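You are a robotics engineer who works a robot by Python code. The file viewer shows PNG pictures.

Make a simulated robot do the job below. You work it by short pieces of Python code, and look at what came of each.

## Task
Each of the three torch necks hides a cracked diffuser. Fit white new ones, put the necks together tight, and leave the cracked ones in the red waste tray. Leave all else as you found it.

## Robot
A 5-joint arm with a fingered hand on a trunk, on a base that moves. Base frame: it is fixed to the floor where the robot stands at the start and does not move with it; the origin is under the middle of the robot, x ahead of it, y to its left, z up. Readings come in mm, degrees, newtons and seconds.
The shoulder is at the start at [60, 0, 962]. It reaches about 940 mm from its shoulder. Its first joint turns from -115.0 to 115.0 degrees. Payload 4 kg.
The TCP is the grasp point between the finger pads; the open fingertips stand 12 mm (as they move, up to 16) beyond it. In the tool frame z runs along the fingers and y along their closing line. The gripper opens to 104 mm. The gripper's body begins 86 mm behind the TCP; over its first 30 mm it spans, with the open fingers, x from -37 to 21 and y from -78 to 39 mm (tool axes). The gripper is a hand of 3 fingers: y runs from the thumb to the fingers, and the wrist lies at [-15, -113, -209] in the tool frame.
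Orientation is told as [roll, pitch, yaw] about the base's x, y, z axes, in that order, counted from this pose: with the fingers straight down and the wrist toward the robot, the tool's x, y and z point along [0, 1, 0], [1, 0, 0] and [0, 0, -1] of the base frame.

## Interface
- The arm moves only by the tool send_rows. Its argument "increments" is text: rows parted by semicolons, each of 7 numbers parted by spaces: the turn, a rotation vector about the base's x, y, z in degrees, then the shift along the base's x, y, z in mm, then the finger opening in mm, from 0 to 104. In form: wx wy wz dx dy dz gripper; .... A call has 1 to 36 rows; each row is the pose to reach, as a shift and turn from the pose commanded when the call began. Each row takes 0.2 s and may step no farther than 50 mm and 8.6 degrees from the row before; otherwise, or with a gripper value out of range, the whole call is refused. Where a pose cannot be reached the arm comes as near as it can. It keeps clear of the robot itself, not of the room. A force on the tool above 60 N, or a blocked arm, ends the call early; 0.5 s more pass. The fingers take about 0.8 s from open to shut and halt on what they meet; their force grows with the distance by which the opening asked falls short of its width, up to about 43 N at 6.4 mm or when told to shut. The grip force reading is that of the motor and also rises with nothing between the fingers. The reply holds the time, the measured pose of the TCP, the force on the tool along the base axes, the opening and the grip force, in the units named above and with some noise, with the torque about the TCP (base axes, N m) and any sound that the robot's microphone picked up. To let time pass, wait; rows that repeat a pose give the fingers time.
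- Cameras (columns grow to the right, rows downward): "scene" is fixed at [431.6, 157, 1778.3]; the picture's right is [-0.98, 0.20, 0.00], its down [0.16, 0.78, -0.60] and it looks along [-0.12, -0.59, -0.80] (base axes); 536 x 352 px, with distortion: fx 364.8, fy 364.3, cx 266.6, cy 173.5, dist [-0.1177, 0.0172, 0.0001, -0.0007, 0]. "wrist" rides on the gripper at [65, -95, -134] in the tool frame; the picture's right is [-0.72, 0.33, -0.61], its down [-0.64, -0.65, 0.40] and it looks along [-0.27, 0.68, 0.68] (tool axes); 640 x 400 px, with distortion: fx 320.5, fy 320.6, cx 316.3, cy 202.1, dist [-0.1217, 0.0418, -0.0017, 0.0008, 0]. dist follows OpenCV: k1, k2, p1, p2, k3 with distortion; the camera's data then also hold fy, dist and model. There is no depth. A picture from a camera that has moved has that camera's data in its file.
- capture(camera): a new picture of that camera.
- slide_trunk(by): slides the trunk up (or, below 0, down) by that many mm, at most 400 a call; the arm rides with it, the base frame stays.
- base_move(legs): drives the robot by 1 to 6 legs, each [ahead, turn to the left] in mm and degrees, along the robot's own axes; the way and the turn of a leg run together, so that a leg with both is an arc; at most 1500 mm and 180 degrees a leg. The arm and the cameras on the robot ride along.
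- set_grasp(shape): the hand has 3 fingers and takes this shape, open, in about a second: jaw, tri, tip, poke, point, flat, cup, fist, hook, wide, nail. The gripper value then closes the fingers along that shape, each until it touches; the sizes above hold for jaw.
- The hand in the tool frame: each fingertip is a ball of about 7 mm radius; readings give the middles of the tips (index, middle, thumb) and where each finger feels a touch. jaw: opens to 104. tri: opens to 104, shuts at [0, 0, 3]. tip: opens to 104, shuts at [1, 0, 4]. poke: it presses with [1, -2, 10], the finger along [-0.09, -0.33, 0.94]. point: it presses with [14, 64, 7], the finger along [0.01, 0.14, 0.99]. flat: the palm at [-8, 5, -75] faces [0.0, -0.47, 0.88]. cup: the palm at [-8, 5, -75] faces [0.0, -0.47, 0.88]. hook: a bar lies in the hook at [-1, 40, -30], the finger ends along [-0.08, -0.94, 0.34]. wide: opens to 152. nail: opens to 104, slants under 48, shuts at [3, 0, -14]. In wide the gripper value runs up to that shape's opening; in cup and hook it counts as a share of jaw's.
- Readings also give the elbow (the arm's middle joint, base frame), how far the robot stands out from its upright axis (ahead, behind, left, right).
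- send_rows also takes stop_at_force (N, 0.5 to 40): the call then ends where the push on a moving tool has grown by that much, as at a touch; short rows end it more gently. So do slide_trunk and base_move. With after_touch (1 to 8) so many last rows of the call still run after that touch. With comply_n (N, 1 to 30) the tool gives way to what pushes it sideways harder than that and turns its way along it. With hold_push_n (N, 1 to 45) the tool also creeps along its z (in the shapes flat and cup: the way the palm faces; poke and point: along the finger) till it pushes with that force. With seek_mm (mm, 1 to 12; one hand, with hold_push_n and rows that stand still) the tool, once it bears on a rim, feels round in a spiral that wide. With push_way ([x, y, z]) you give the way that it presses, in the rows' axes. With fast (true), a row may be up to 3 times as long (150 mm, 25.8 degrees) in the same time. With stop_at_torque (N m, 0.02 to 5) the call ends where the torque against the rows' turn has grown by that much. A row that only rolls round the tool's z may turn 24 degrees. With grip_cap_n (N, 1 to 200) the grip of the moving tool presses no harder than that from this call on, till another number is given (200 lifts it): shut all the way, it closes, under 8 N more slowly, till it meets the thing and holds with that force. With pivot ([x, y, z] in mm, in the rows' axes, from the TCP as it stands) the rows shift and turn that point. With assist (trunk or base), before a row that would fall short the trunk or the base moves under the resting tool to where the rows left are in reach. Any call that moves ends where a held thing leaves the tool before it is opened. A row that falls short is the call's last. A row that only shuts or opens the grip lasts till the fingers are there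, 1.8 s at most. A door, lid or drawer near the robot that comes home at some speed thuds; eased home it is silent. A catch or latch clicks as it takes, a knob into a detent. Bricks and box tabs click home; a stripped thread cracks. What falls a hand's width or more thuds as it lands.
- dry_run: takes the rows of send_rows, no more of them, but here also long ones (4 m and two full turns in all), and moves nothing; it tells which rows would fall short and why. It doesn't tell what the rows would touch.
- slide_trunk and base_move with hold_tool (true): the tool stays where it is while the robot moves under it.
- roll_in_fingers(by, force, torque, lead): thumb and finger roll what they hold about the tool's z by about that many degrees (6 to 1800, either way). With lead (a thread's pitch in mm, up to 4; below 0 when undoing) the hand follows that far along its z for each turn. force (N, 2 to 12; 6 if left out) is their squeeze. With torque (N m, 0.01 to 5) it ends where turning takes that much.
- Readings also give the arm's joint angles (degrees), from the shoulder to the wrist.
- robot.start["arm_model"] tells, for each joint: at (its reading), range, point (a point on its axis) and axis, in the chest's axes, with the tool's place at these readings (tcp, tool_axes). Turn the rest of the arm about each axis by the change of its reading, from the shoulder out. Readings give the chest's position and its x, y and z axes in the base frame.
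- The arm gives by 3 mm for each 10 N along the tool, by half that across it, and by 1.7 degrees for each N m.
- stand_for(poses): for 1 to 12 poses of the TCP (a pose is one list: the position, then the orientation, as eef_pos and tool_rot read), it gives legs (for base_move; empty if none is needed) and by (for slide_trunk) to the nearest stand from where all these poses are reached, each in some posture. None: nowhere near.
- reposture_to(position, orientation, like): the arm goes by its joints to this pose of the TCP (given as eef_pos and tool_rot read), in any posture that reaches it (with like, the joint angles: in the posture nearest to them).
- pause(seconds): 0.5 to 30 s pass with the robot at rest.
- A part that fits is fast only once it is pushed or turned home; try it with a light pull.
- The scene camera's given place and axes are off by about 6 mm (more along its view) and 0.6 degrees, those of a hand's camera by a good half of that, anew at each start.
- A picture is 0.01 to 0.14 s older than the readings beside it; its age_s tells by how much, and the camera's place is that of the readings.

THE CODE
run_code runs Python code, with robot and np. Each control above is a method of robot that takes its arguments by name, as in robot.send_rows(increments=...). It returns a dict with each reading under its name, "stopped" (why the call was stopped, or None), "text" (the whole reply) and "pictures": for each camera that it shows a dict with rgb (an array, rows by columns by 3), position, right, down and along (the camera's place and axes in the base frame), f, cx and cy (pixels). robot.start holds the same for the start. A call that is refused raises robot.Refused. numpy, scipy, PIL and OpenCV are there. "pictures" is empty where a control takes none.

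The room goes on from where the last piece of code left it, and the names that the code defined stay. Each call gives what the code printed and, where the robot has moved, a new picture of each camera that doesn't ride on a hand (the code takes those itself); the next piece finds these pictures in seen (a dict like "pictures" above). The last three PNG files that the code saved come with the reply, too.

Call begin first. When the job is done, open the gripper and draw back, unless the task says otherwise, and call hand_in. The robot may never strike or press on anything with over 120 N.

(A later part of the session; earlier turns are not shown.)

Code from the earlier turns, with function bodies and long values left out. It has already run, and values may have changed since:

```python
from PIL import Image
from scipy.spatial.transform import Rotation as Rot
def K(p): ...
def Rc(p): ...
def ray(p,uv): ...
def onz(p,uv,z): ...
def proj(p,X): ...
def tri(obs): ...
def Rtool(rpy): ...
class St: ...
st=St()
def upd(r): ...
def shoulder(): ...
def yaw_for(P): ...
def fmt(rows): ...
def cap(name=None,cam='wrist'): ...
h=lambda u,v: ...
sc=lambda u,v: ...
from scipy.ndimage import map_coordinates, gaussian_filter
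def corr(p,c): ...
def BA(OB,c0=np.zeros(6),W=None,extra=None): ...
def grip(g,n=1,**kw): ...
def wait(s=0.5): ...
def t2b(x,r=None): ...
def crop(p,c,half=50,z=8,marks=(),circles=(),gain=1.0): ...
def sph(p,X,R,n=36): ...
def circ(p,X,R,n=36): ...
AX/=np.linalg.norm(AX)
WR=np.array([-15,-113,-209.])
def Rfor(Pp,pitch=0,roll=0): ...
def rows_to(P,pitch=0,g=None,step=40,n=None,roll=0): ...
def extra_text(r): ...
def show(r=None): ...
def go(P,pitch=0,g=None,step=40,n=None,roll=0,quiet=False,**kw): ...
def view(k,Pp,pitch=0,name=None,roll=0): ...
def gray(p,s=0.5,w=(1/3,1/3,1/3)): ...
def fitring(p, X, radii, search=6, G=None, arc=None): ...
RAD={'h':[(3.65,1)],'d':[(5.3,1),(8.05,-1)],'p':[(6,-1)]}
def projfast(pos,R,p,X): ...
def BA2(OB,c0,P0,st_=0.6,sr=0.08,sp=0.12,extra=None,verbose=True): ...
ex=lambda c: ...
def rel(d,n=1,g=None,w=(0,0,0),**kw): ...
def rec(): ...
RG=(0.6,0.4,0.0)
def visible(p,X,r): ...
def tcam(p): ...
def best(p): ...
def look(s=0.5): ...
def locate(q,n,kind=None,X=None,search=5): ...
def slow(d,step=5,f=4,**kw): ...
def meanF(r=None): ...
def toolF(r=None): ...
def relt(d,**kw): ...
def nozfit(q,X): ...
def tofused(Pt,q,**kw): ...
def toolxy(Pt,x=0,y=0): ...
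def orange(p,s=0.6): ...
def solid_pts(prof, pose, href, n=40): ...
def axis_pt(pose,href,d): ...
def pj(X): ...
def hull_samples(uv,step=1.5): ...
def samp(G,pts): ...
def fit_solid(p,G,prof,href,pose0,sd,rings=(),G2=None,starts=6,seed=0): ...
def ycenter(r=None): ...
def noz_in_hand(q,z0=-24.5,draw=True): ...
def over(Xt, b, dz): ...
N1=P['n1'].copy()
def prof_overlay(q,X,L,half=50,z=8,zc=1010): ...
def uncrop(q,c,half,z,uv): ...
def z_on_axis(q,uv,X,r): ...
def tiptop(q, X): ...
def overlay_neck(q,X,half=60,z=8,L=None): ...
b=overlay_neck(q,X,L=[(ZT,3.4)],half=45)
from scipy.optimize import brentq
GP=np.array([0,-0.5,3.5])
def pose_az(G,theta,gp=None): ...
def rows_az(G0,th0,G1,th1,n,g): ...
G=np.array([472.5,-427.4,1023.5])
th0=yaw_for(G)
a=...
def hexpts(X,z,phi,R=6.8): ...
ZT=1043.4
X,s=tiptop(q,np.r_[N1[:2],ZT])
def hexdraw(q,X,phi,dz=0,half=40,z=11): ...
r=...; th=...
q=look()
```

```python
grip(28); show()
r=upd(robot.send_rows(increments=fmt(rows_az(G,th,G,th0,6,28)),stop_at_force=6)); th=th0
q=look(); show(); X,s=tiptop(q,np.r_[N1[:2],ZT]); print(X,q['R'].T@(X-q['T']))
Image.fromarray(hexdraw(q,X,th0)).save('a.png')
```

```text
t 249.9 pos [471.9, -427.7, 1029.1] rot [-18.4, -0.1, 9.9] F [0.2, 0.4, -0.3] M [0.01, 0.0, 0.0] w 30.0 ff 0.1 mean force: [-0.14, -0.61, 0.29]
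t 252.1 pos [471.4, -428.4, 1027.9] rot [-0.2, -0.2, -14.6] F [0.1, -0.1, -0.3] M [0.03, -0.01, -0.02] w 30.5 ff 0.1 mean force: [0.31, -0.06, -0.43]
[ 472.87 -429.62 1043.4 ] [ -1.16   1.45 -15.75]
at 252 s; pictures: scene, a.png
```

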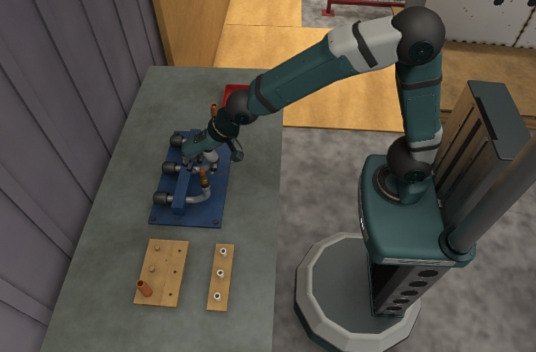

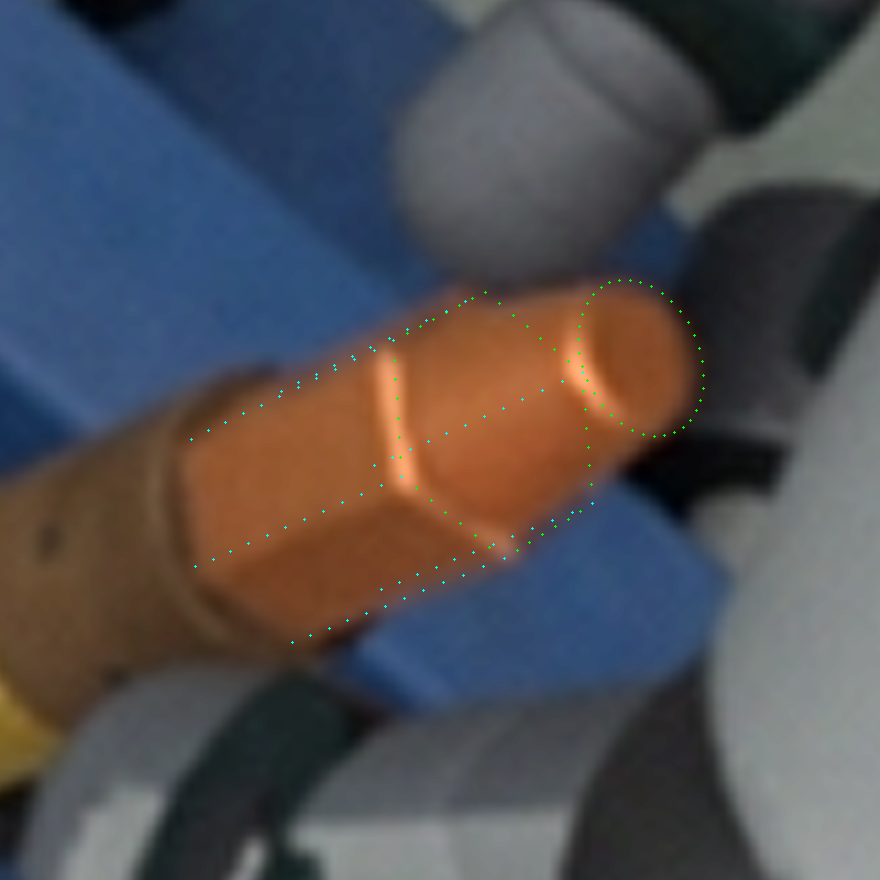

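```python
def swing(G,th,dth,steps,k=7.0,n=3,stopF=12,verbose=True,stopM=None):
    log=[]
    for i in range(steps):
        F=meanF(); d=np.clip(F/k,-0.8,0.8)*[1,1,0.0]; d[np.abs(F)<0.8]=0
        r=upd(robot.send_rows(increments=fmt(rows_az(G,th,G+d,th+dth,n,0)))); th+=dth
        if r['stopped']: show(); break
        M=[r['moment']]; r=wait(); M.append(r['moment']); M=np.mean(M,0); log.append(M[2])
        if verbose: print(round(th-yaw_for(G)),r['tool_rot'],'F',meanF(),'M',M,r['grip_width'],r['finger_force'],r['fingertips'][0],r['fingertips'][2],extra_text(r)[2:])
        if np.linalg.norm(meanF())>stopF or (stopM and abs(M[2])>stopM): break
    return th,log
relt([-0.6,0.8,0.8]); grip(0,grip_cap_n=200); r=wait(); show(); print(toolF(),r['fingertips'])
th,log=swing(G,th0,5,8)
q=look(); Image.fromarray(hexdraw(q,X,th0)).save('a.png')
```

```text
t 254.8 pos [471.2, -426.1, 1025.6] rot [-0.1, -0.2, -14.6] F [-2.9, 1.8, -0.8] M [0.0, -0.09, 0.0] w 3.3 ff 43.2 mean force: [-3.24, 2.53, 0.19] touch: [[1.1, 6.5, 4.1], -, [-1.4, -5.2, 1.3]]
[ 1.63 -3.77 -0.21] [[1.5, 10.8, 4.2], [-9.2, -2.4, -56.5], [-0.8, -8.9, 1.3]]
5 [-3.6, -0.4, -9.9] F [-2.27  3.29  0.96] M [ 0.04 -0.1  -0.03] 3.6 43.0 [1.5, 10.8, 4.2] [-0.4, -8.9, 1.3] []
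10 [-6.9, 0.0, -4.8] F [-2.86  0.61  0.59] M [ 0.07 -0.1   0.01] 3.7 42.5 [1.5, 10.8, 4.2] [1.1, -8.6, 1.8] []
15 [-10.4, 0.1, 0.1] F [-2.99 -2.92  1.32] M [ 0.06 -0.06 -0.04] 3.7 43.5 [1.5, 10.8, 4.2] [1.7, -8.3, 2.4] []
20 [-14.2, 0.0, 5.0] F [-0.44 -3.07  0.63] M [ 0.1  -0.07 -0.06] 4.0 43.3 [0.9, 10.8, 4.5] [3.6, -8.7, 2.5] []
25 [-18.5, -0.2, 10.2] F [-1.48 -1.99  1.87] M [ 0.09 -0.04 -0.08] 4.4 43.1 [0.9, 10.8, 4.5] [2.5, -8.3, 1.6] []
30 [-22.8, 0.2, 15.2] F [-0.77 -4.06  1.01] M [ 0.09 -0.05 -0.13] 4.9 42.7 [0.0, 12.0, 3.7] [3.7, -6.7, 2.3] []
35 [-27.9, 0.1, 20.0] F [-3.03 -0.38  0.15] M [ 0.12 -0.01 -0.18] 5.1 43.0 [0.0, 12.0, 3.7] [4.5, -6.5, 0.6] []
40 [-33.6, 0.2, 25.2] F [-1.13 -1.74  0.85] M [ 0.14 -0.07 -0.16] 6.4 42.9 [-0.7, 12.2, 4.5] [1.9, -5.8, 1.3] []
at 267 s; pictures: scene, a.png
```

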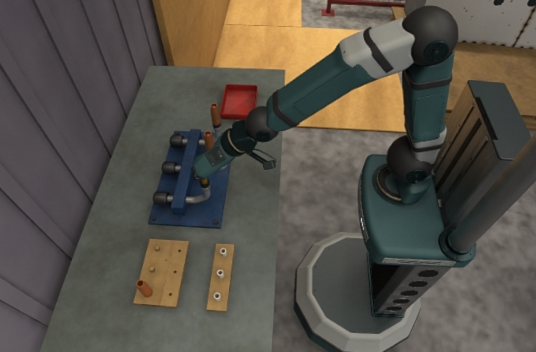

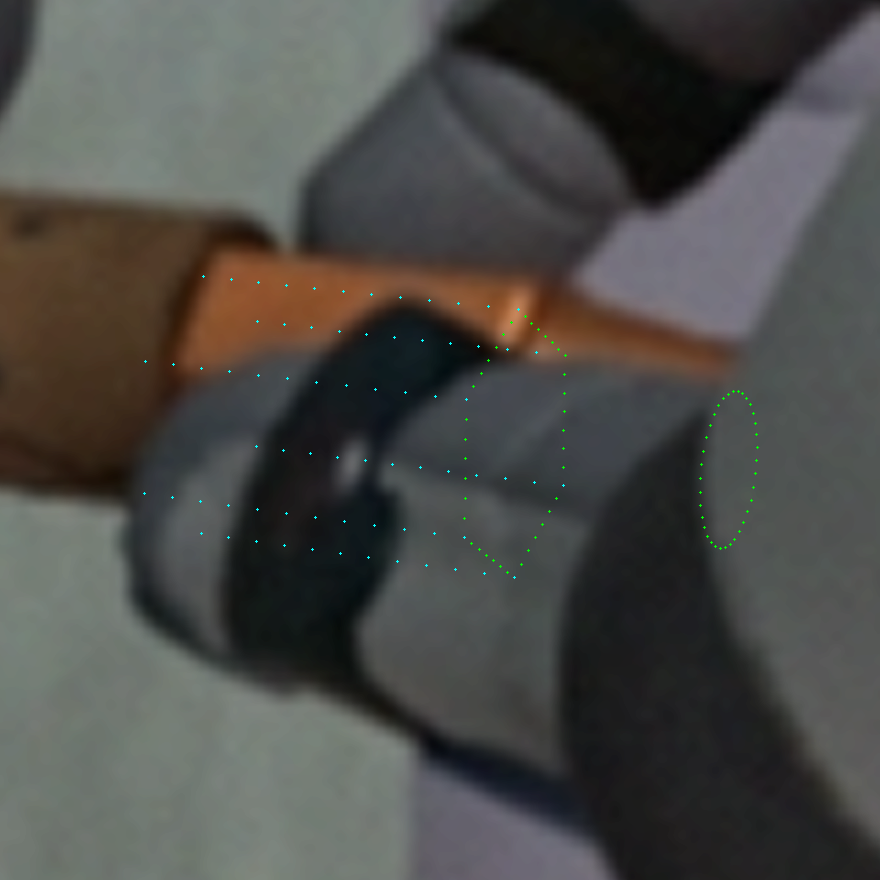

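```python
grip(28); show()
r=upd(robot.send_rows(increments=fmt(rows_az(G,th,G,th0,9,28)),stop_at_force=6)); th=th0
q=look(); show(); X,s=tiptop(q,np.r_[N1[:2],ZT]); print(X,q['R'].T@(X-q['T']))
Image.fromarray(hexdraw(q,X,th0)).save('a.png')
```

```text
t 268.0 pos [468.7, -426.5, 1026.0] rot [-33.8, 0.4, 25.3] F [-0.1, -0.5, -0.1] M [0.03, -0.01, 0.0] w 28.8 ff 0.0 mean force: [-0.13, -0.42, 0.43]
t 270.8 pos [469.6, -428.3, 1026.6] rot [-0.1, -0.1, -14.6] F [0.5, -0.1, 1.4] M [0.03, 0.01, 0.0] w 28.2 ff 0.0 mean force: [0.1, 0.15, -0.26]
[ 472.87 -428.23 1043.4 ] [  0.62   2.43 -16.97]
at 271 s; pictures: scene, a.png
```

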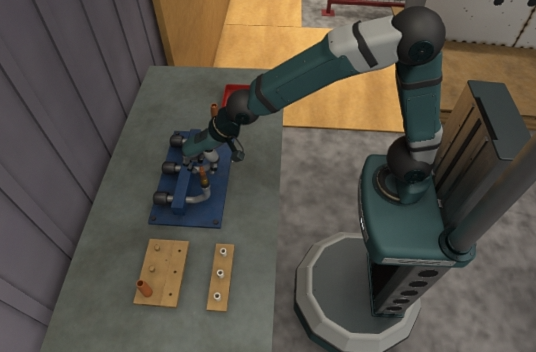

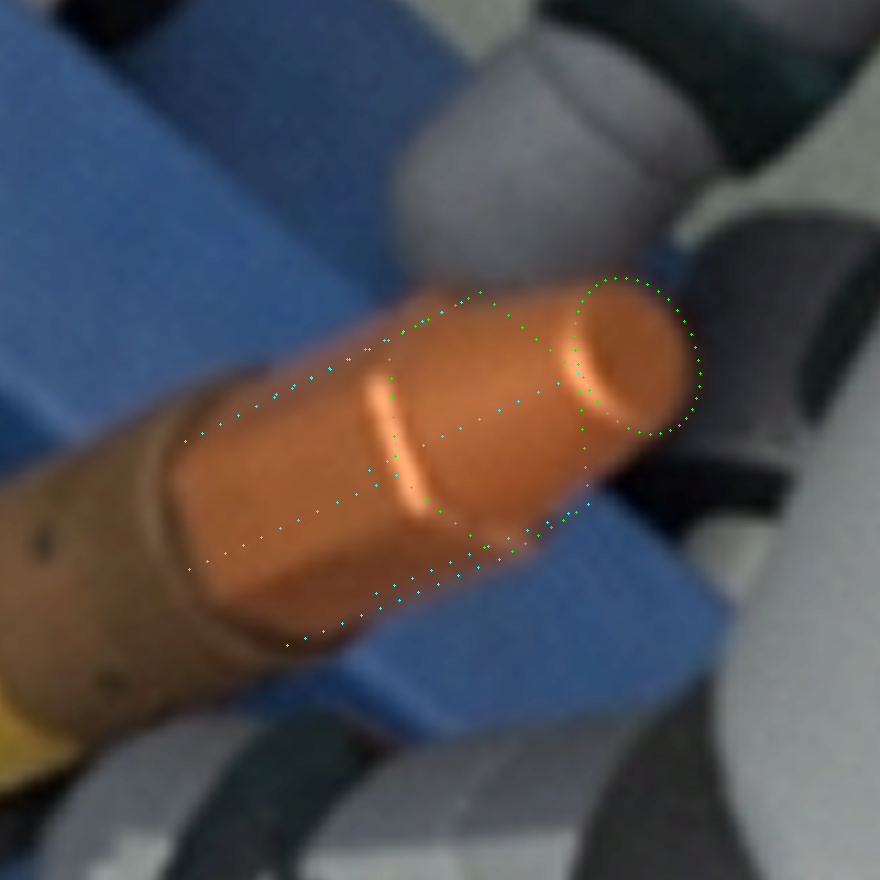

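```python
def hexangle(q,X,dz=0,z0=1018,z1=1029):
    G=gray(q,0.4,RG); o=q['position']; v=np.r_[X[:2]-o[:2]]; v/=np.linalg.norm(v); w=np.array([-v[1],v[0]])
    s=np.linspace(-5.4,5.4,44); zs=np.linspace(z0,z1,8)+dz; out=[]
    for phi in np.arange(0,60,1.0):
        a=np.radians(phi+60*np.arange(6)); Nn=np.c_[np.cos(a),np.sin(a)]
        nv=Nn@v; nw=Nn@w; ok=nv<-0.02
        t=np.where(ok[None],(6.0-np.outer(s,nw))/np.where(ok,nv,-1)[None],-1e9); lab=t.argmax(1); tt=t.max(1)
        xy=X[:2]+np.outer(s,w)+np.outer(tt,v)
        pts=np.concatenate([np.c_[xy,np.full(len(s),z)] for z in zs])
        I=samp(G,projfast(o,Rc(q),q,pts)).reshape(len(zs),-1).mean(0)
        out.append(sum(((I[lab==l]-I[lab==l].mean())**2).sum() for l in set(lab))/((I-I.mean())**2).sum())
    i=int(np.argmin(out)); return float(i),round(out[i],2)
print(hexangle(q,X),th0%60)
def center_tip(Xg,zt,ztcp,tol=0.45,it=3,off=(0.3,-0.3)):
    for i in range(it+1):
        q=look(); X,s=tiptop(q,np.r_[Xg[:2],zt]); e=q['R'].T@(X-q['T']); e[:2]+=off; dz=ztcp-q['T'][2]
        print('tip in tool',e,'score',round(s,1),'T',q['T'],'X',X)
        if i==it or (np.hypot(e[0],e[1])<tol and abs(dz)<1.2): break
        d=q['R']@np.r_[e[:2],0]; tofused(q['T']+[d[0],d[1],dz],q,step=6)
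    return q,X
q,X=center_tip(N1,ZT,1027)
a=hexdraw(q,X,hexangle(q,X)[0])
r=upd(robot.roll_in_fingers(by=-40,force=10)); show()
grip(28); q=look(); X,s=tiptop(q,np.r_[N1[:2],ZT]); print(hexangle(q,X))
Image.fromarray(np.hstack([a,hexdraw(q,X,hexangle(q,X)[0])])).save('a.png')
```

```text
(2.0, np.float64(0.08)) 45.357980715157076
tip in tool [  1.     2.1  -17.06] score 3.8 T [ 470.38 -428.28 1026.34] X [ 472.86 -428.14 1043.4 ]
tip in tool [  0.28  -0.81 -16.08] score 4.3 T [ 473.36 -428.9  1027.32] X [ 472.84 -428.73 1043.4 ]
tip in tool [ -0.87  -0.69 -16.19] score 4.4 T [ 473.71 -428.24 1027.21] X [ 472.98 -429.33 1043.4 ]
tip in tool [ -0.08   0.38 -15.94] score 4.1 T [ 471.11 -428.25 1027.47] X [ 471.82 -428.76 1043.4 ]
t 283.8 pos [471.3, -428.7, 1027.4] rot [-0.3, 0.4, -14.6] F [-0.2, -0.2, 0.7] M [0.03, 0.0, -0.02] w 20.0 ff 0.1 mean force: [-0.42, -0.16, 0.07] fingers rolled: -43.0 strokes: 3
(0.0, np.float64(0.08))
at 285 s; pictures: scene, a.png
```

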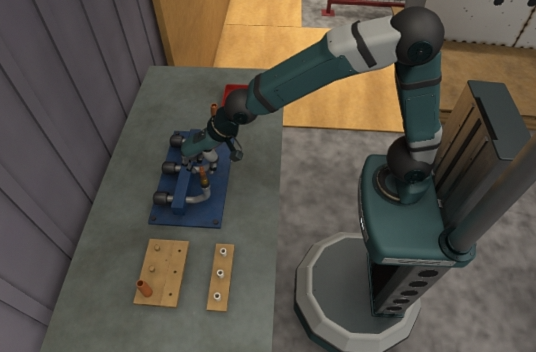

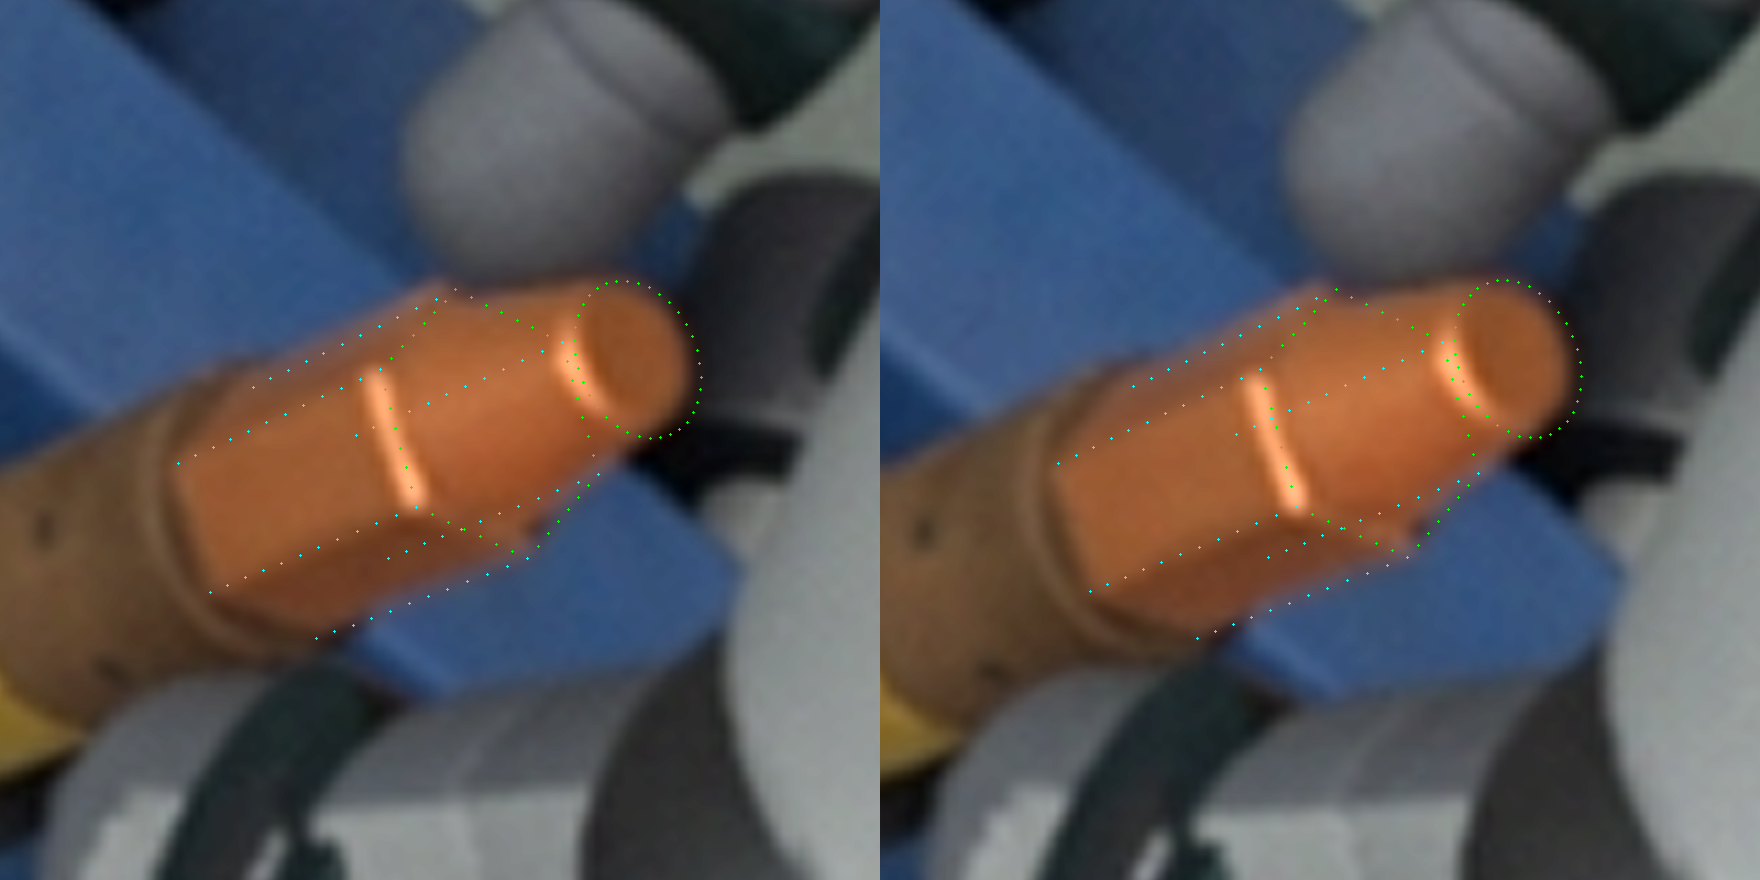

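```python
r=upd(robot.roll_in_fingers(by=-22,force=12)); show()
grip(28); q=look(); X,s=tiptop(q,np.r_[N1[:2],ZT]); print(hexangle(q,X),q['R'].T@(X-q['T']))
Image.fromarray(hexdraw(q,X,hexangle(q,X)[0])).save('a.png')
```

```text
t 292.6 pos [471.2, -428.7, 1027.3] rot [-0.3, 0.4, -14.6] F [-1.0, 1.0, 1.0] M [0.03, 0.0, -0.01] w 18.2 ff 0.1 mean force: [-0.01, -0.34, 0.2] fingers rolled: -31.0 strokes: 2
(59.0, np.float64(0.08)) [ -0.38   0.79 -15.89]
at 294 s; pictures: scene, a.png
```

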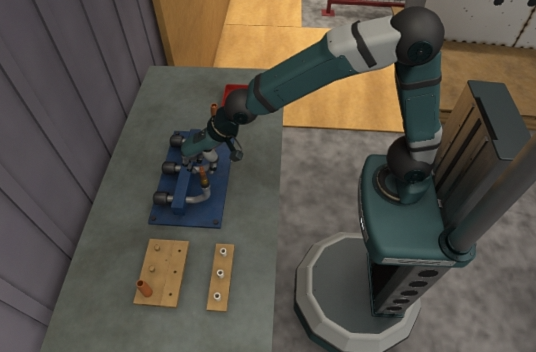

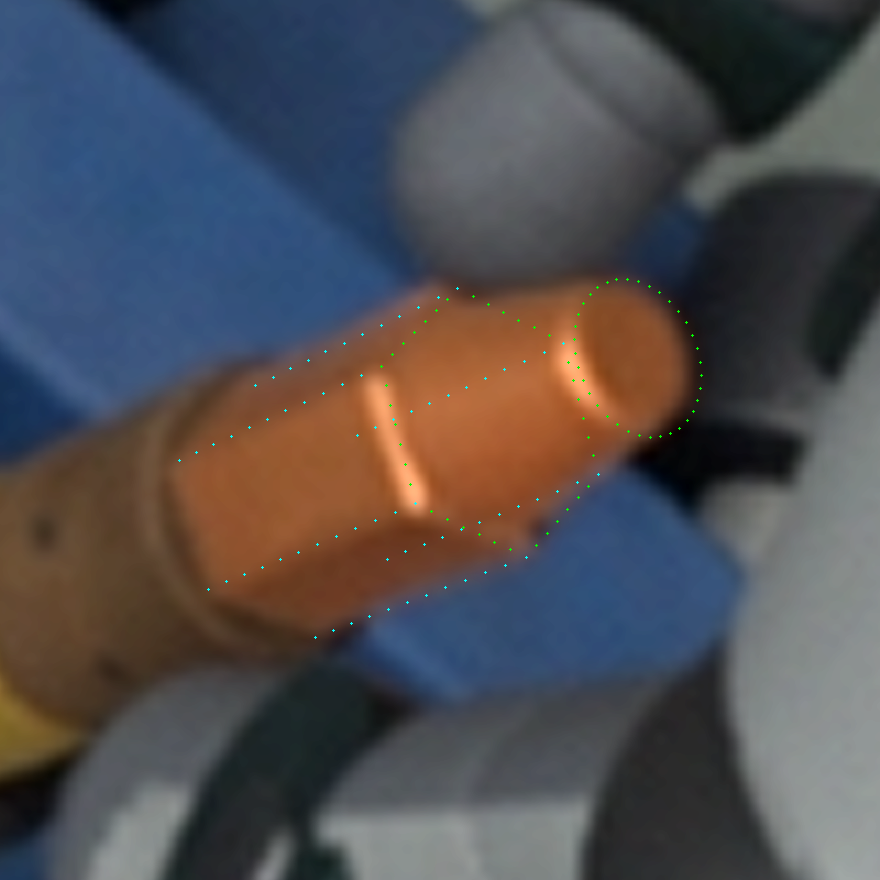

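```python
def az_move(G,tha,thb,g):
    n=int(max(1,np.ceil(abs(thb-tha)/4.2)))
    r=upd(robot.send_rows(increments=fmt(rows_az(G,tha,G,thb,n,g)),stop_at_force=6)); st.g=g
    if r['stopped']: show()
    return thb
relt([0,0.5,0])
th=az_move(G,th0,th0-35,28); q=look(); show(); a=hexdraw(q,X,0)
grip(0,grip_cap_n=32); r=wait(); show(); print(toolF(),r['fingertips'])
th,log=swing(G,th,5,13)
grip(28); th=az_move(G,th,th0,28)
q=look(); X,s=tiptop(q,np.r_[N1[:2],ZT]); print(hexangle(q,X),q['R'].T@(X-q['T']))
Image.fromarray(np.hstack([a,hexdraw(q,X,hexangle(q,X)[0])])).save('a.png')
```

```text
t 296.8 pos [470.6, -430.6, 1025.0] rot [28.8, -0.2, -49.7] F [0.6, -0.1, 0.4] M [-0.01, 0.02, 0.03] w 27.6 ff 0.0 mean force: [0.08, -0.16, 0.06]
t 299.4 pos [470.4, -431.1, 1024.6] rot [28.7, -0.3, -49.7] F [2.4, 1.8, -0.2] M [-0.01, -0.02, -0.05] w 3.9 ff 31.9 mean force: [2.7, 1.47, 0.16] touch: [[0.6, 4.5, 4.8], -, [0.0, -8.4, 1.2]]
[2.72 0.63 1.31] [[0.7, 8.5, 3.6], [-9.2, -2.2, -57.9], [0.6, -12.1, 3.0]]
-30 [23.3, 0.1, -44.9] F [ 1.31  0.92 -1.89] M [-0.06 -0.06 -0.12] 3.5 31.9 [0.7, 8.5, 3.6] [1.9, -11.7, 3.7] []
-25 [18.7, -0.1, -39.8] F [-0.83 -0.99 -1.24] M [-0.03 -0.08 -0.12] 3.5 31.8 [0.7, 8.5, 3.6] [1.9, -11.7, 3.7] []
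-20 [14.5, 0.0, -35.0] F [-0.77 -0.24 -1.26] M [ 0.01 -0.09 -0.13] 3.7 31.7 [0.7, 8.5, 3.6] [1.9, -11.7, 3.7] []
-15 [10.6, 0.0, -29.8] F [ 0.51 -1.1   0.04] M [ 0.04 -0.09 -0.11] 3.3 31.4 [0.7, 8.5, 3.6] [1.3, -11.8, 2.6] []
-10 [7.0, -0.1, -24.8] F [ 3.6   1.51 -0.84] M [ 0.07 -0.09 -0.07] 3.0 32.1 [2.2, 8.3, 4.0] [-4.3, -10.8, 2.1] []
-5 [3.5, 0.0, -19.7] F [ 2.73  2.32 -0.8 ] M [ 0.1  -0.06 -0.03] 2.5 32.0 [2.1, 7.3, 3.7] [-7.0, -11.3, 2.2] []
0 [0.0, 0.3, -14.6] F [ 1.42 -3.83 -0.54] M [ 0.09 -0.07  0.04] 2.0 31.5 [0.9, 6.7, 3.6] [-1.2, -12.2, 1.8] []
5 [-3.6, -0.1, -9.5] F [-2.64 -7.55 -0.22] M [ 0.01 -0.06  0.08] 2.5 32.3 [1.0, 7.9, 4.9] [5.9, -11.5, 2.5] []
10 [-7.1, 0.1, -4.8] F [ 1.51 -4.73  0.24] M [ 0.   -0.06  0.03] 2.9 32.1 [1.0, 7.9, 4.9] [6.4, -10.9, 1.5] []
15 [-10.6, 0.3, 0.1] F [ 2.25 -0.7   0.17] M [ 0.05 -0.04 -0.04] 3.0 31.6 [1.0, 7.9, 4.9] [6.4, -10.9, 1.5] []
20 [-14.5, 0.3, 5.2] F [0.5  1.93 0.2 ] M [ 0.07 -0.07 -0.07] 3.1 32.3 [1.0, 7.9, 4.9] [4.1, -10.3, 1.7] []
25 [-18.4, -0.4, 10.1] F [ 4.82  8.52 -1.23] M [ 0.22 -0.22 -0.02] 2.6 32.2 [3.1, 5.7, 2.8] [-8.9, -10.8, 1.8] []
30 [-23.0, 0.0, 15.3] F [5.12 1.2  0.75] M [ 0.1  -0.04  0.01] 2.6 32.0 [1.7, 7.6, 4.0] [-1.4, -12.1, 2.1] []
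(4.0, np.float64(0.14)) [ -0.02  -1.01 -16.11]
at 323 s; pictures: scene, a.png
```

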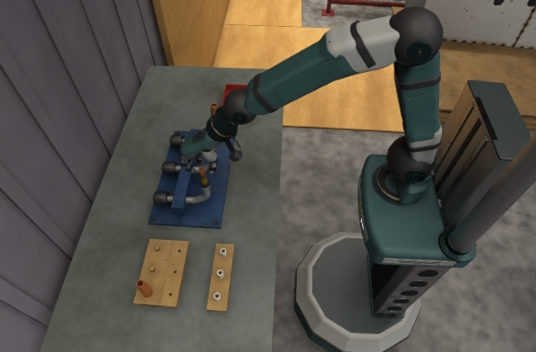

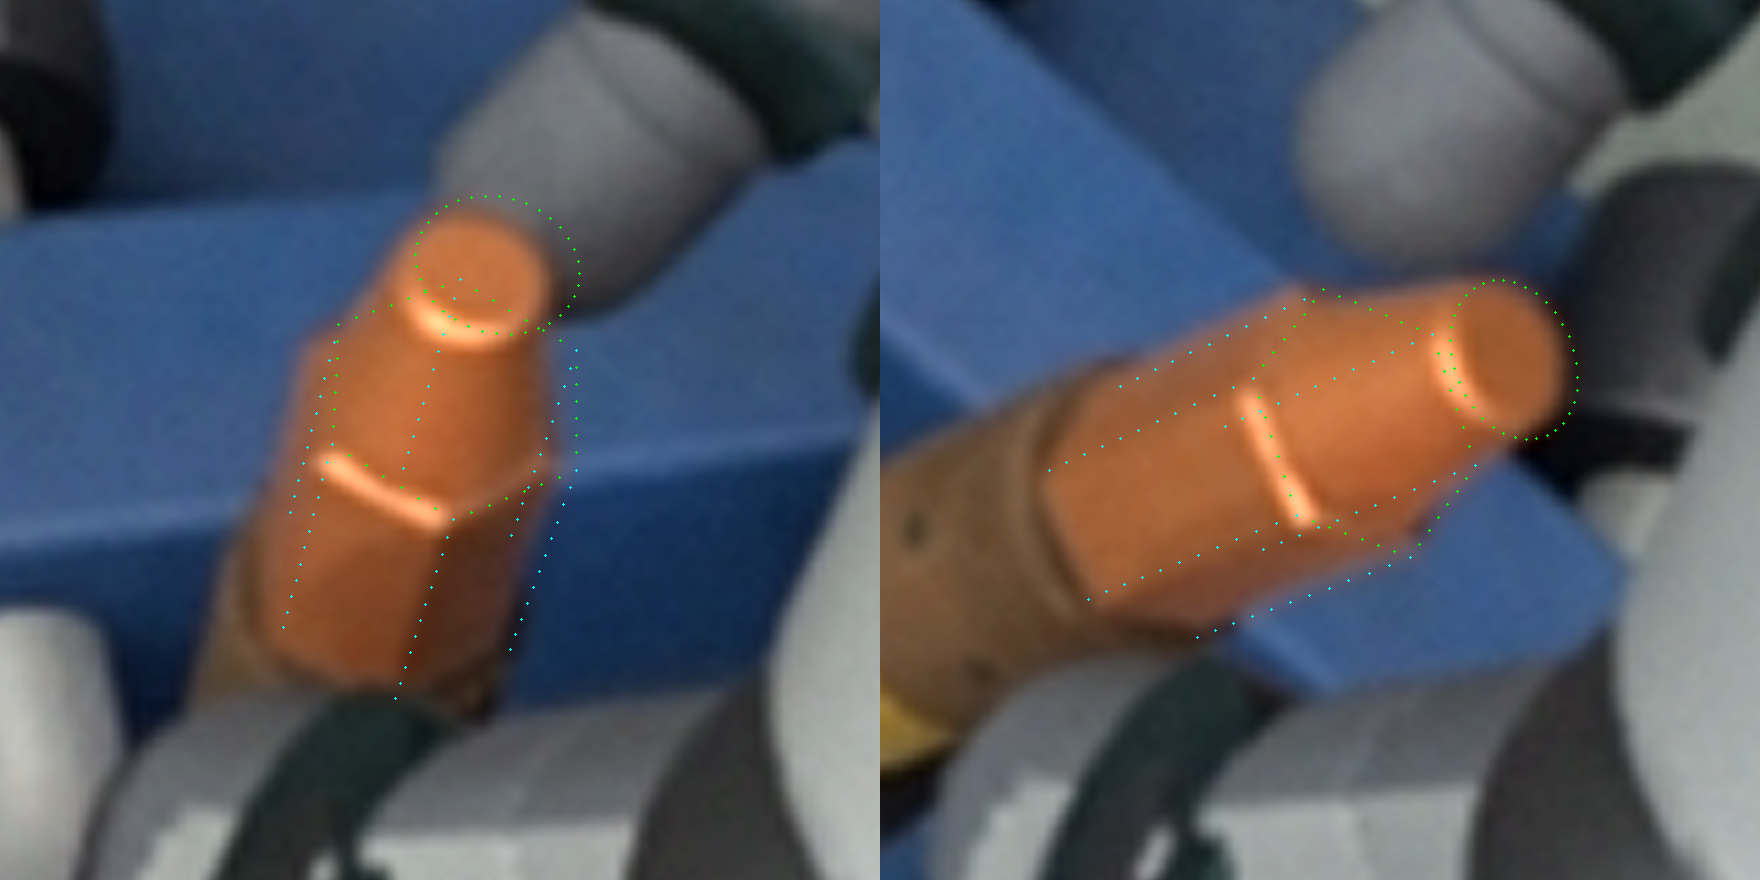

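```python
relt([0.2,-1.0,0]); q=look(); X,s=tiptop(q,np.r_[N1[:2],ZT]); print(hexangle(q,X),q['R'].T@(X-q['T']),q['T'])
a=hexdraw(q,X,hexangle(q,X)[0])
r=upd(robot.roll_in_fingers(by=-90,force=6,lead=-1.0)); show()
grip(28); q=look(); X,s=tiptop(q,np.r_[N1[:2],ZT]); print(hexangle(q,X),q['R'].T@(X-q['T']))
Image.fromarray(np.hstack([a,hexdraw(q,X,hexangle(q,X)[0])])).save('a.png')
```

```text
(5.0, np.float64(0.12)) [  0.33  -0.36 -16.59] [ 473.06 -429.94 1026.81]
t 327.6 pos [472.9, -429.4, 1027.0] rot [-0.5, 0.3, -14.4] F [-1.5, -1.6, 0.6] M [0.01, -0.04, 0.02] w 9.2 ff 6.3 mean force: [-0.49, -0.66, 0.34] touch: [[2.1, 5.6, 3.9], -, [1.9, -8.1, 2.6]] fingers rolled: 0.0 strokes: 0 stopped: the wrist has no room to roll
(5.0, np.float64(0.12)) [  0.12  -0.4  -16.34]
at 330 s; pictures: scene, a.png
```

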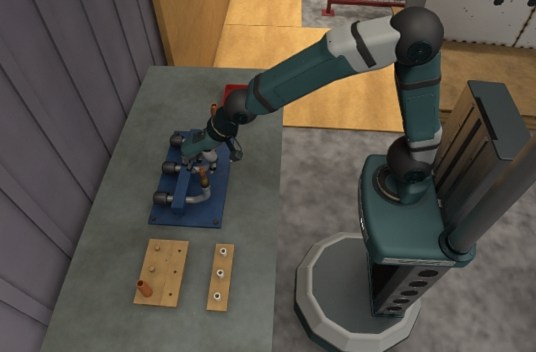

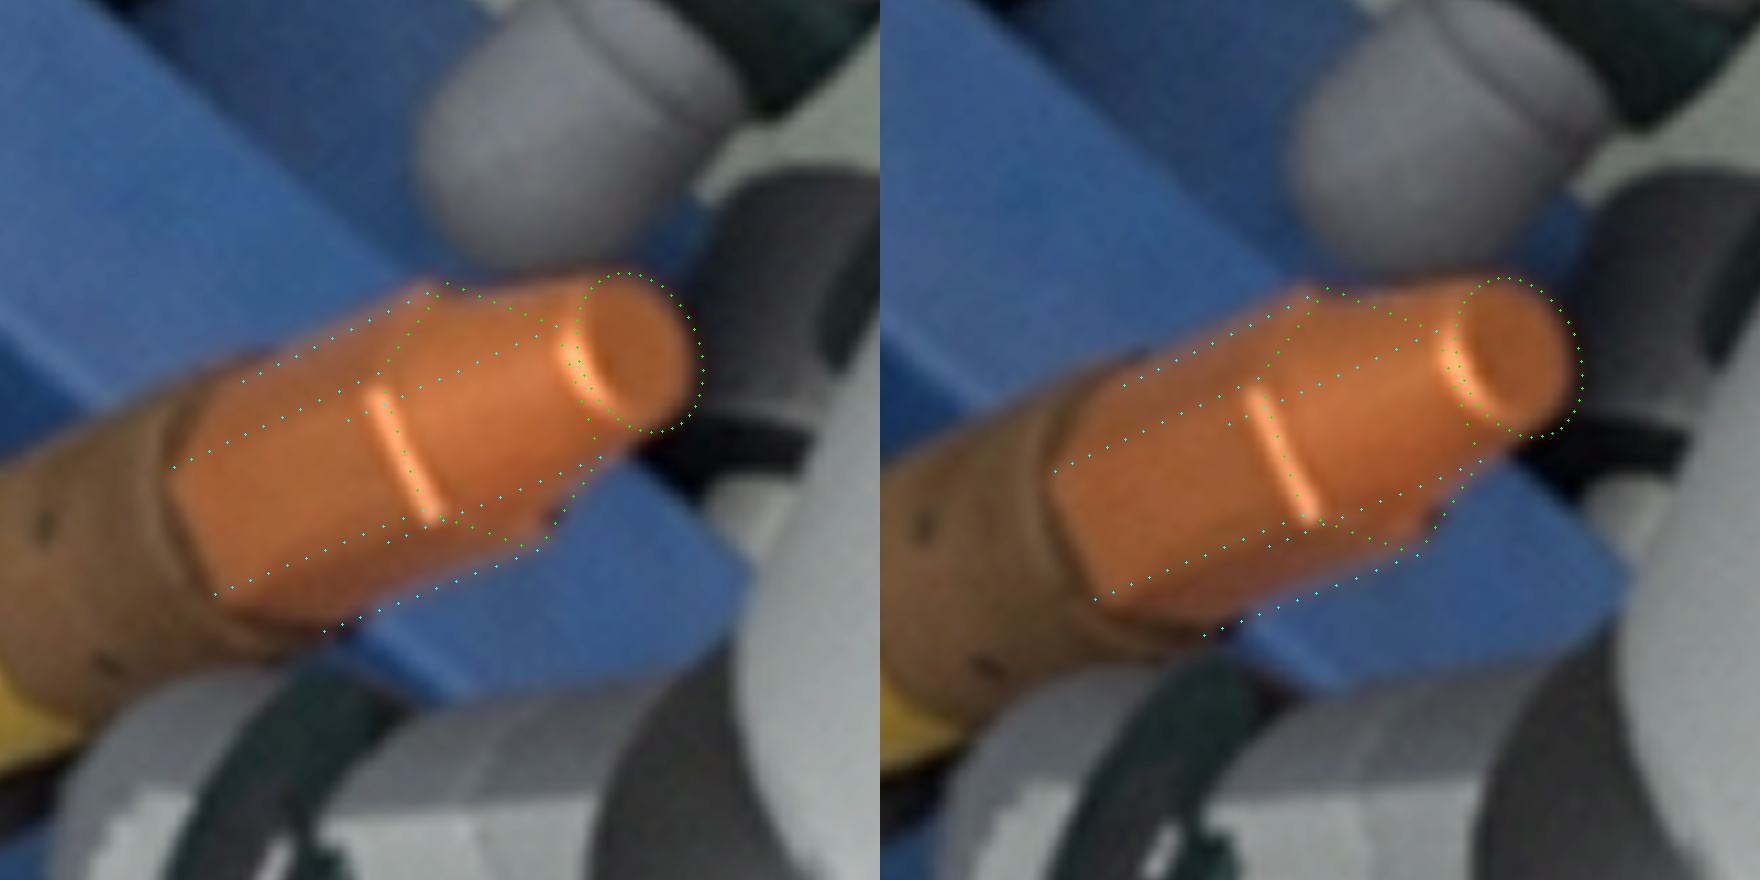

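```python
relt([0.4,-0.3,0])
for by in (-20,-20):
    r=upd(robot.roll_in_fingers(by=by,force=5)); show()
    q=look(); X,s=tiptop(q,np.r_[N1[:2],ZT]); print(hexangle(q,X),q['R'].T@(X-q['T']))
grip(28); q=look(); X,s=tiptop(q,np.r_[N1[:2],ZT]); print(hexangle(q,X),q['R'].T@(X-q['T']))
Image.fromarray(hexdraw(q,X,hexangle(q,X)[0])).save('a.png')
```

```text
t 339.1 pos [472.8, -427.0, 1026.1] rot [-0.3, 0.4, -14.4] F [0.1, -0.3, 0.3] M [0.01, 0.0, 0.01] w 16.8 ff 0.0 mean force: [0.67, -1.53, 0.01] fingers rolled: -19.0 strokes: 3
(7.0, np.float64(0.17)) [ -0.72   0.13 -16.65]
t 348.6 pos [472.9, -427.5, 1026.3] rot [-0.3, 0.4, -14.4] F [0.6, 0.2, -0.3] M [-0.04, 0.04, 0.03] w 20.8 ff 0.1 mean force: [0.1, -0.38, 0.27] fingers rolled: -22.0 strokes: 3
(7.0, np.float64(0.2)) [ -0.24  -0.2  -16.53]
(5.0, np.float64(0.14)) [ -0.44   0.09 -16.17]
at 350 s; pictures: scene, a.png
```

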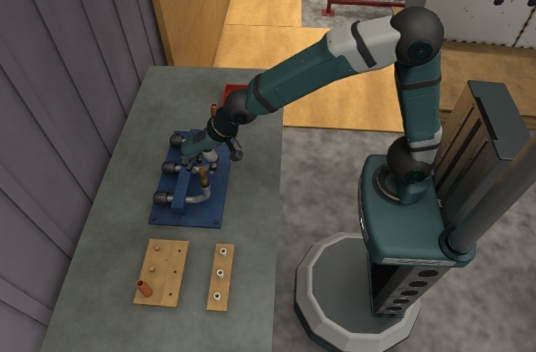

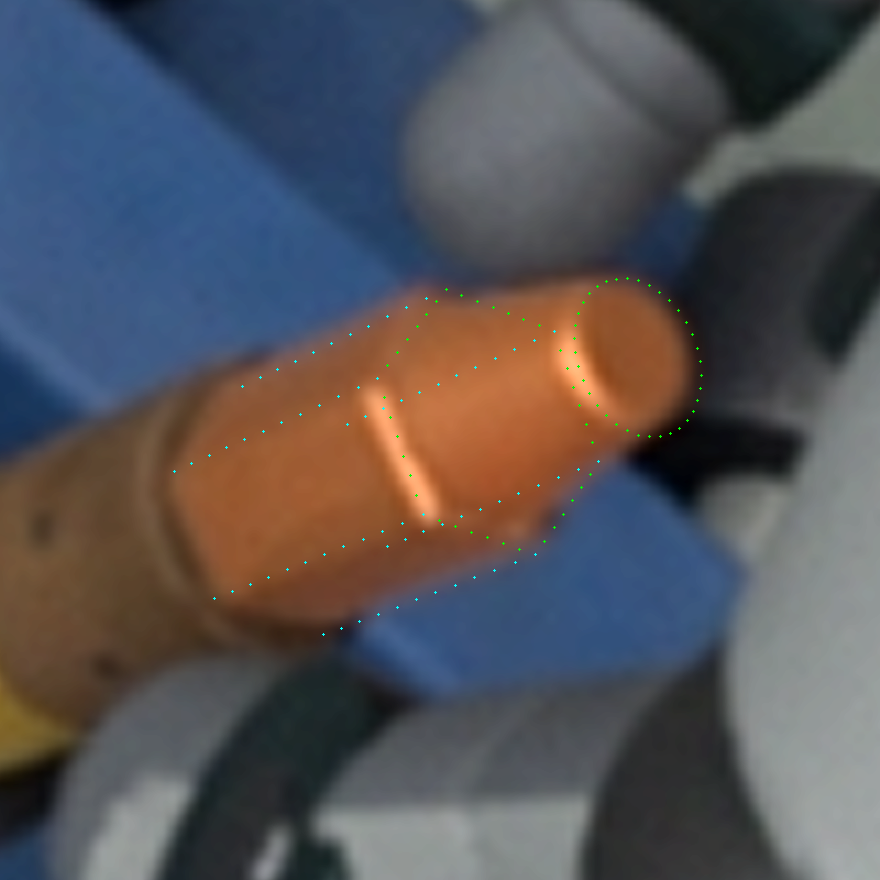

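```python
th=az_move(G,th0,th0+3,28)
grip(0,grip_cap_n=36); r=wait(); show(); print(toolF(),r['fingertips'])
th,log=swing(G,th,5,8)
grip(28); th=az_move(G,th,th0,28)
q=look(); X,s=tiptop(q,np.r_[N1[:2],ZT]); print(hexangle(q,X),q['R'].T@(X-q['T']))
Image.fromarray(hexdraw(q,X,hexangle(q,X)[0])).save('a.png')
```

```text
t 353.0 pos [474.3, -426.7, 1025.7] rot [-2.2, 0.2, -11.6] F [1.6, 1.0, 0.6] M [0.01, -0.08, 0.05] w 6.3 ff 35.7 mean force: [1.08, 1.95, 0.31] touch: [[-0.6, 5.9, 3.3], -, [1.2, -7.8, 2.1]]
[ 2.11  0.66 -0.39] [[2.2, 9.1, 4.0], [-7.9, -2.7, -55.9], [-1.4, -10.8, 2.9]]
8 [-5.5, 0.1, -6.8] F [ 1.47 -1.05 -0.3 ] M [ 0.03 -0.06  0.05] 6.3 35.7 [2.2, 9.1, 4.0] [0.1, -10.4, 2.6] []
13 [-9.1, 0.4, -1.7] F [-1.02 -3.9  -0.46] M [ 0.01 -0.03 -0.01] 6.3 36.2 [2.2, 9.1, 4.0] [1.1, -10.0, 2.3] []
18 [-12.9, 0.0, 3.3] F [-0.82 -2.6   0.75] M [ 0.03 -0.03  0.03] 6.6 36.0 [2.2, 9.1, 4.0] [2.5, -10.4, 2.3] []
23 [-16.7, 0.3, 8.1] F [ 1.37 -2.19 -0.06] M [ 0.05 -0.04 -0.01] 6.6 35.9 [2.2, 9.1, 4.0] [2.5, -11.0, 3.3] []
28 [-20.9, 0.2, 13.1] F [-1.56 -1.2  -0.11] M [ 0.09  0.01 -0.04] 5.7 36.3 [2.2, 9.1, 4.0] [3.0, -10.0, 1.9] []
33 [-25.7, 0.2, 18.2] F [-0.96 -2.14 -0.19] M [ 0.09 -0.04 -0.03] 5.8 36.5 [2.2, 9.1, 4.0] [2.1, -10.0, 2.0] []
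38 [-31.0, 0.3, 23.2] F [ 0.28  0.7  -0.03] M [ 0.11 -0.08 -0.03] 5.9 35.0 [2.2, 9.1, 4.0] [1.1, -10.0, 0.4] []
43 [-37.6, 0.3, 28.1] F [0.25 1.   0.2 ] M [ 0.11 -0.07 -0.03] 5.9 35.7 [2.2, 9.1, 4.0] [-0.5, -10.1, 0.4] []
(5.0, np.float64(0.2)) [  1.05  -0.4  -16.27]
at 369 s; pictures: scene, a.png
```

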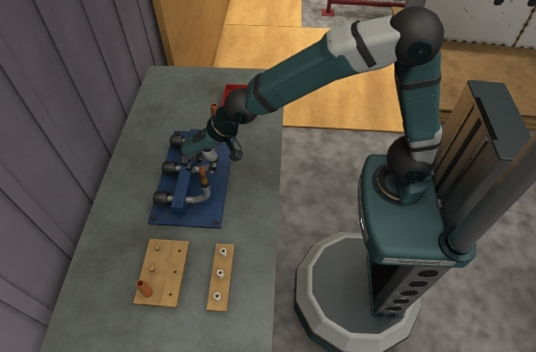

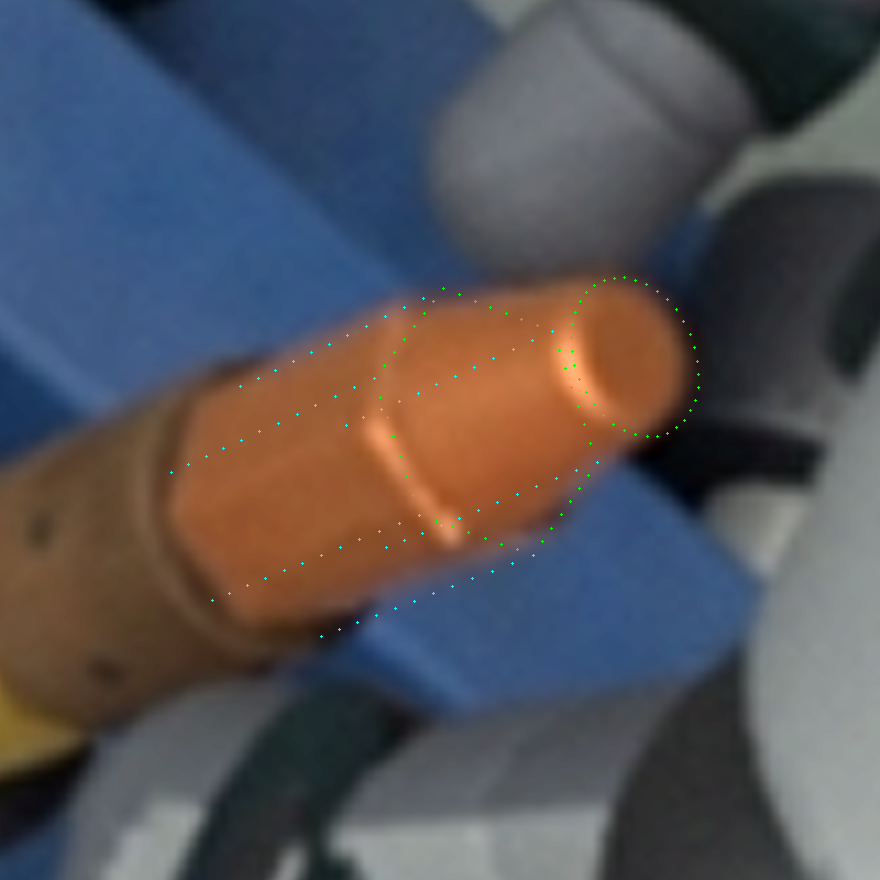

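```python
def hexangle(q,X,dz=0,full=False):
    A=gaussian_filter(q['rgb'].astype(float),(0.4,0.4,0)); Gr=A@np.array([.5,.4,.1]); Or=orange(q,0.4)
    o=q['position']; R=Rc(q); v=X[:2]-o[:2]; v/=np.linalg.norm(v); w=np.array([-v[1],v[0]])
    pr=lambda Y:projfast(o,R,q,Y); bestv=(-1e9,)
    for du in np.arange(-1.0,0.51,0.25):
      for dw in (-0.3,0,0.3):
        Xc=X[:2]+du*v+dw*w
        for phi in np.arange(0,60,2.0):
            a=np.radians(phi+60*np.arange(6)); Nn=np.c_[np.cos(a),np.sin(a)]; sc_=0
            for nn in Nn:
                c=-nn@v
                if c<0.15: continue
                t=np.array([-nn[1],nn[0]]); s=np.linspace(-3,3,7)
                xy=Xc+6*nn+np.outer(s,t)
                f=lambda z,dd=0:pr(np.c_[xy+dd*nn,np.full(7,z+dz)])
                sc_+=c*np.mean(samp(Or,f(1015.2))-samp(Or,f(1014,0.7)))+c*0.5*np.mean(samp(Gr,f(1015.2))-samp(Gr,f(1014,0.7)))
                sc_+=c*0.7*np.mean(samp(Gr,f(1031.7,-0.1))-0.5*samp(Gr,f(1029.8))-0.5*samp(Gr,f(1032,-1.2)))
            sc_/=sum(max(0,-nn@v) if -nn@v>0.15 else 0 for nn in Nn)
            if sc_>bestv[0]: bestv=(sc_,phi,Xc)
    if full: return bestv[1],np.r_[bestv[2],X[2]],bestv[0]
    return float(bestv[1]),round(float(bestv[0]),1)
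phi,Xc,s=hexangle(q,X,full=True); print(phi,Xc-X,s); a=hexdraw(q,Xc,phi)
relt([1.0,-0.4,0])
r=upd(robot.roll_in_fingers(by=-30,force=11)); show()
grip(28); q=look(); X,s=tiptop(q,np.r_[N1[:2],ZT]); phi,Xc,s=hexangle(q,X,full=True); print(phi,Xc-X,s,q['R'].T@(Xc-q['T']))
Image.fromarray(np.hstack([a,hexdraw(q,Xc,phi)])).save('a.png')
```

```text
34.0 [0.23 0.2  0.  ] 26.765649151760453
t 376.7 pos [472.9, -429.7, 1027.4] rot [-0.3, 0.3, -14.4] F [-0.1, 0.3, -0.2] M [-0.03, 0.03, 0.0] w 17.3 ff 0.1 mean force: [-0.21, -0.45, 0.16] fingers rolled: -36.0 strokes: 2
0.0 [0.23 0.2  0.  ] 27.68673574614533 [ -0.16   0.36 -15.14]
at 378 s; pictures: scene, a.png
```

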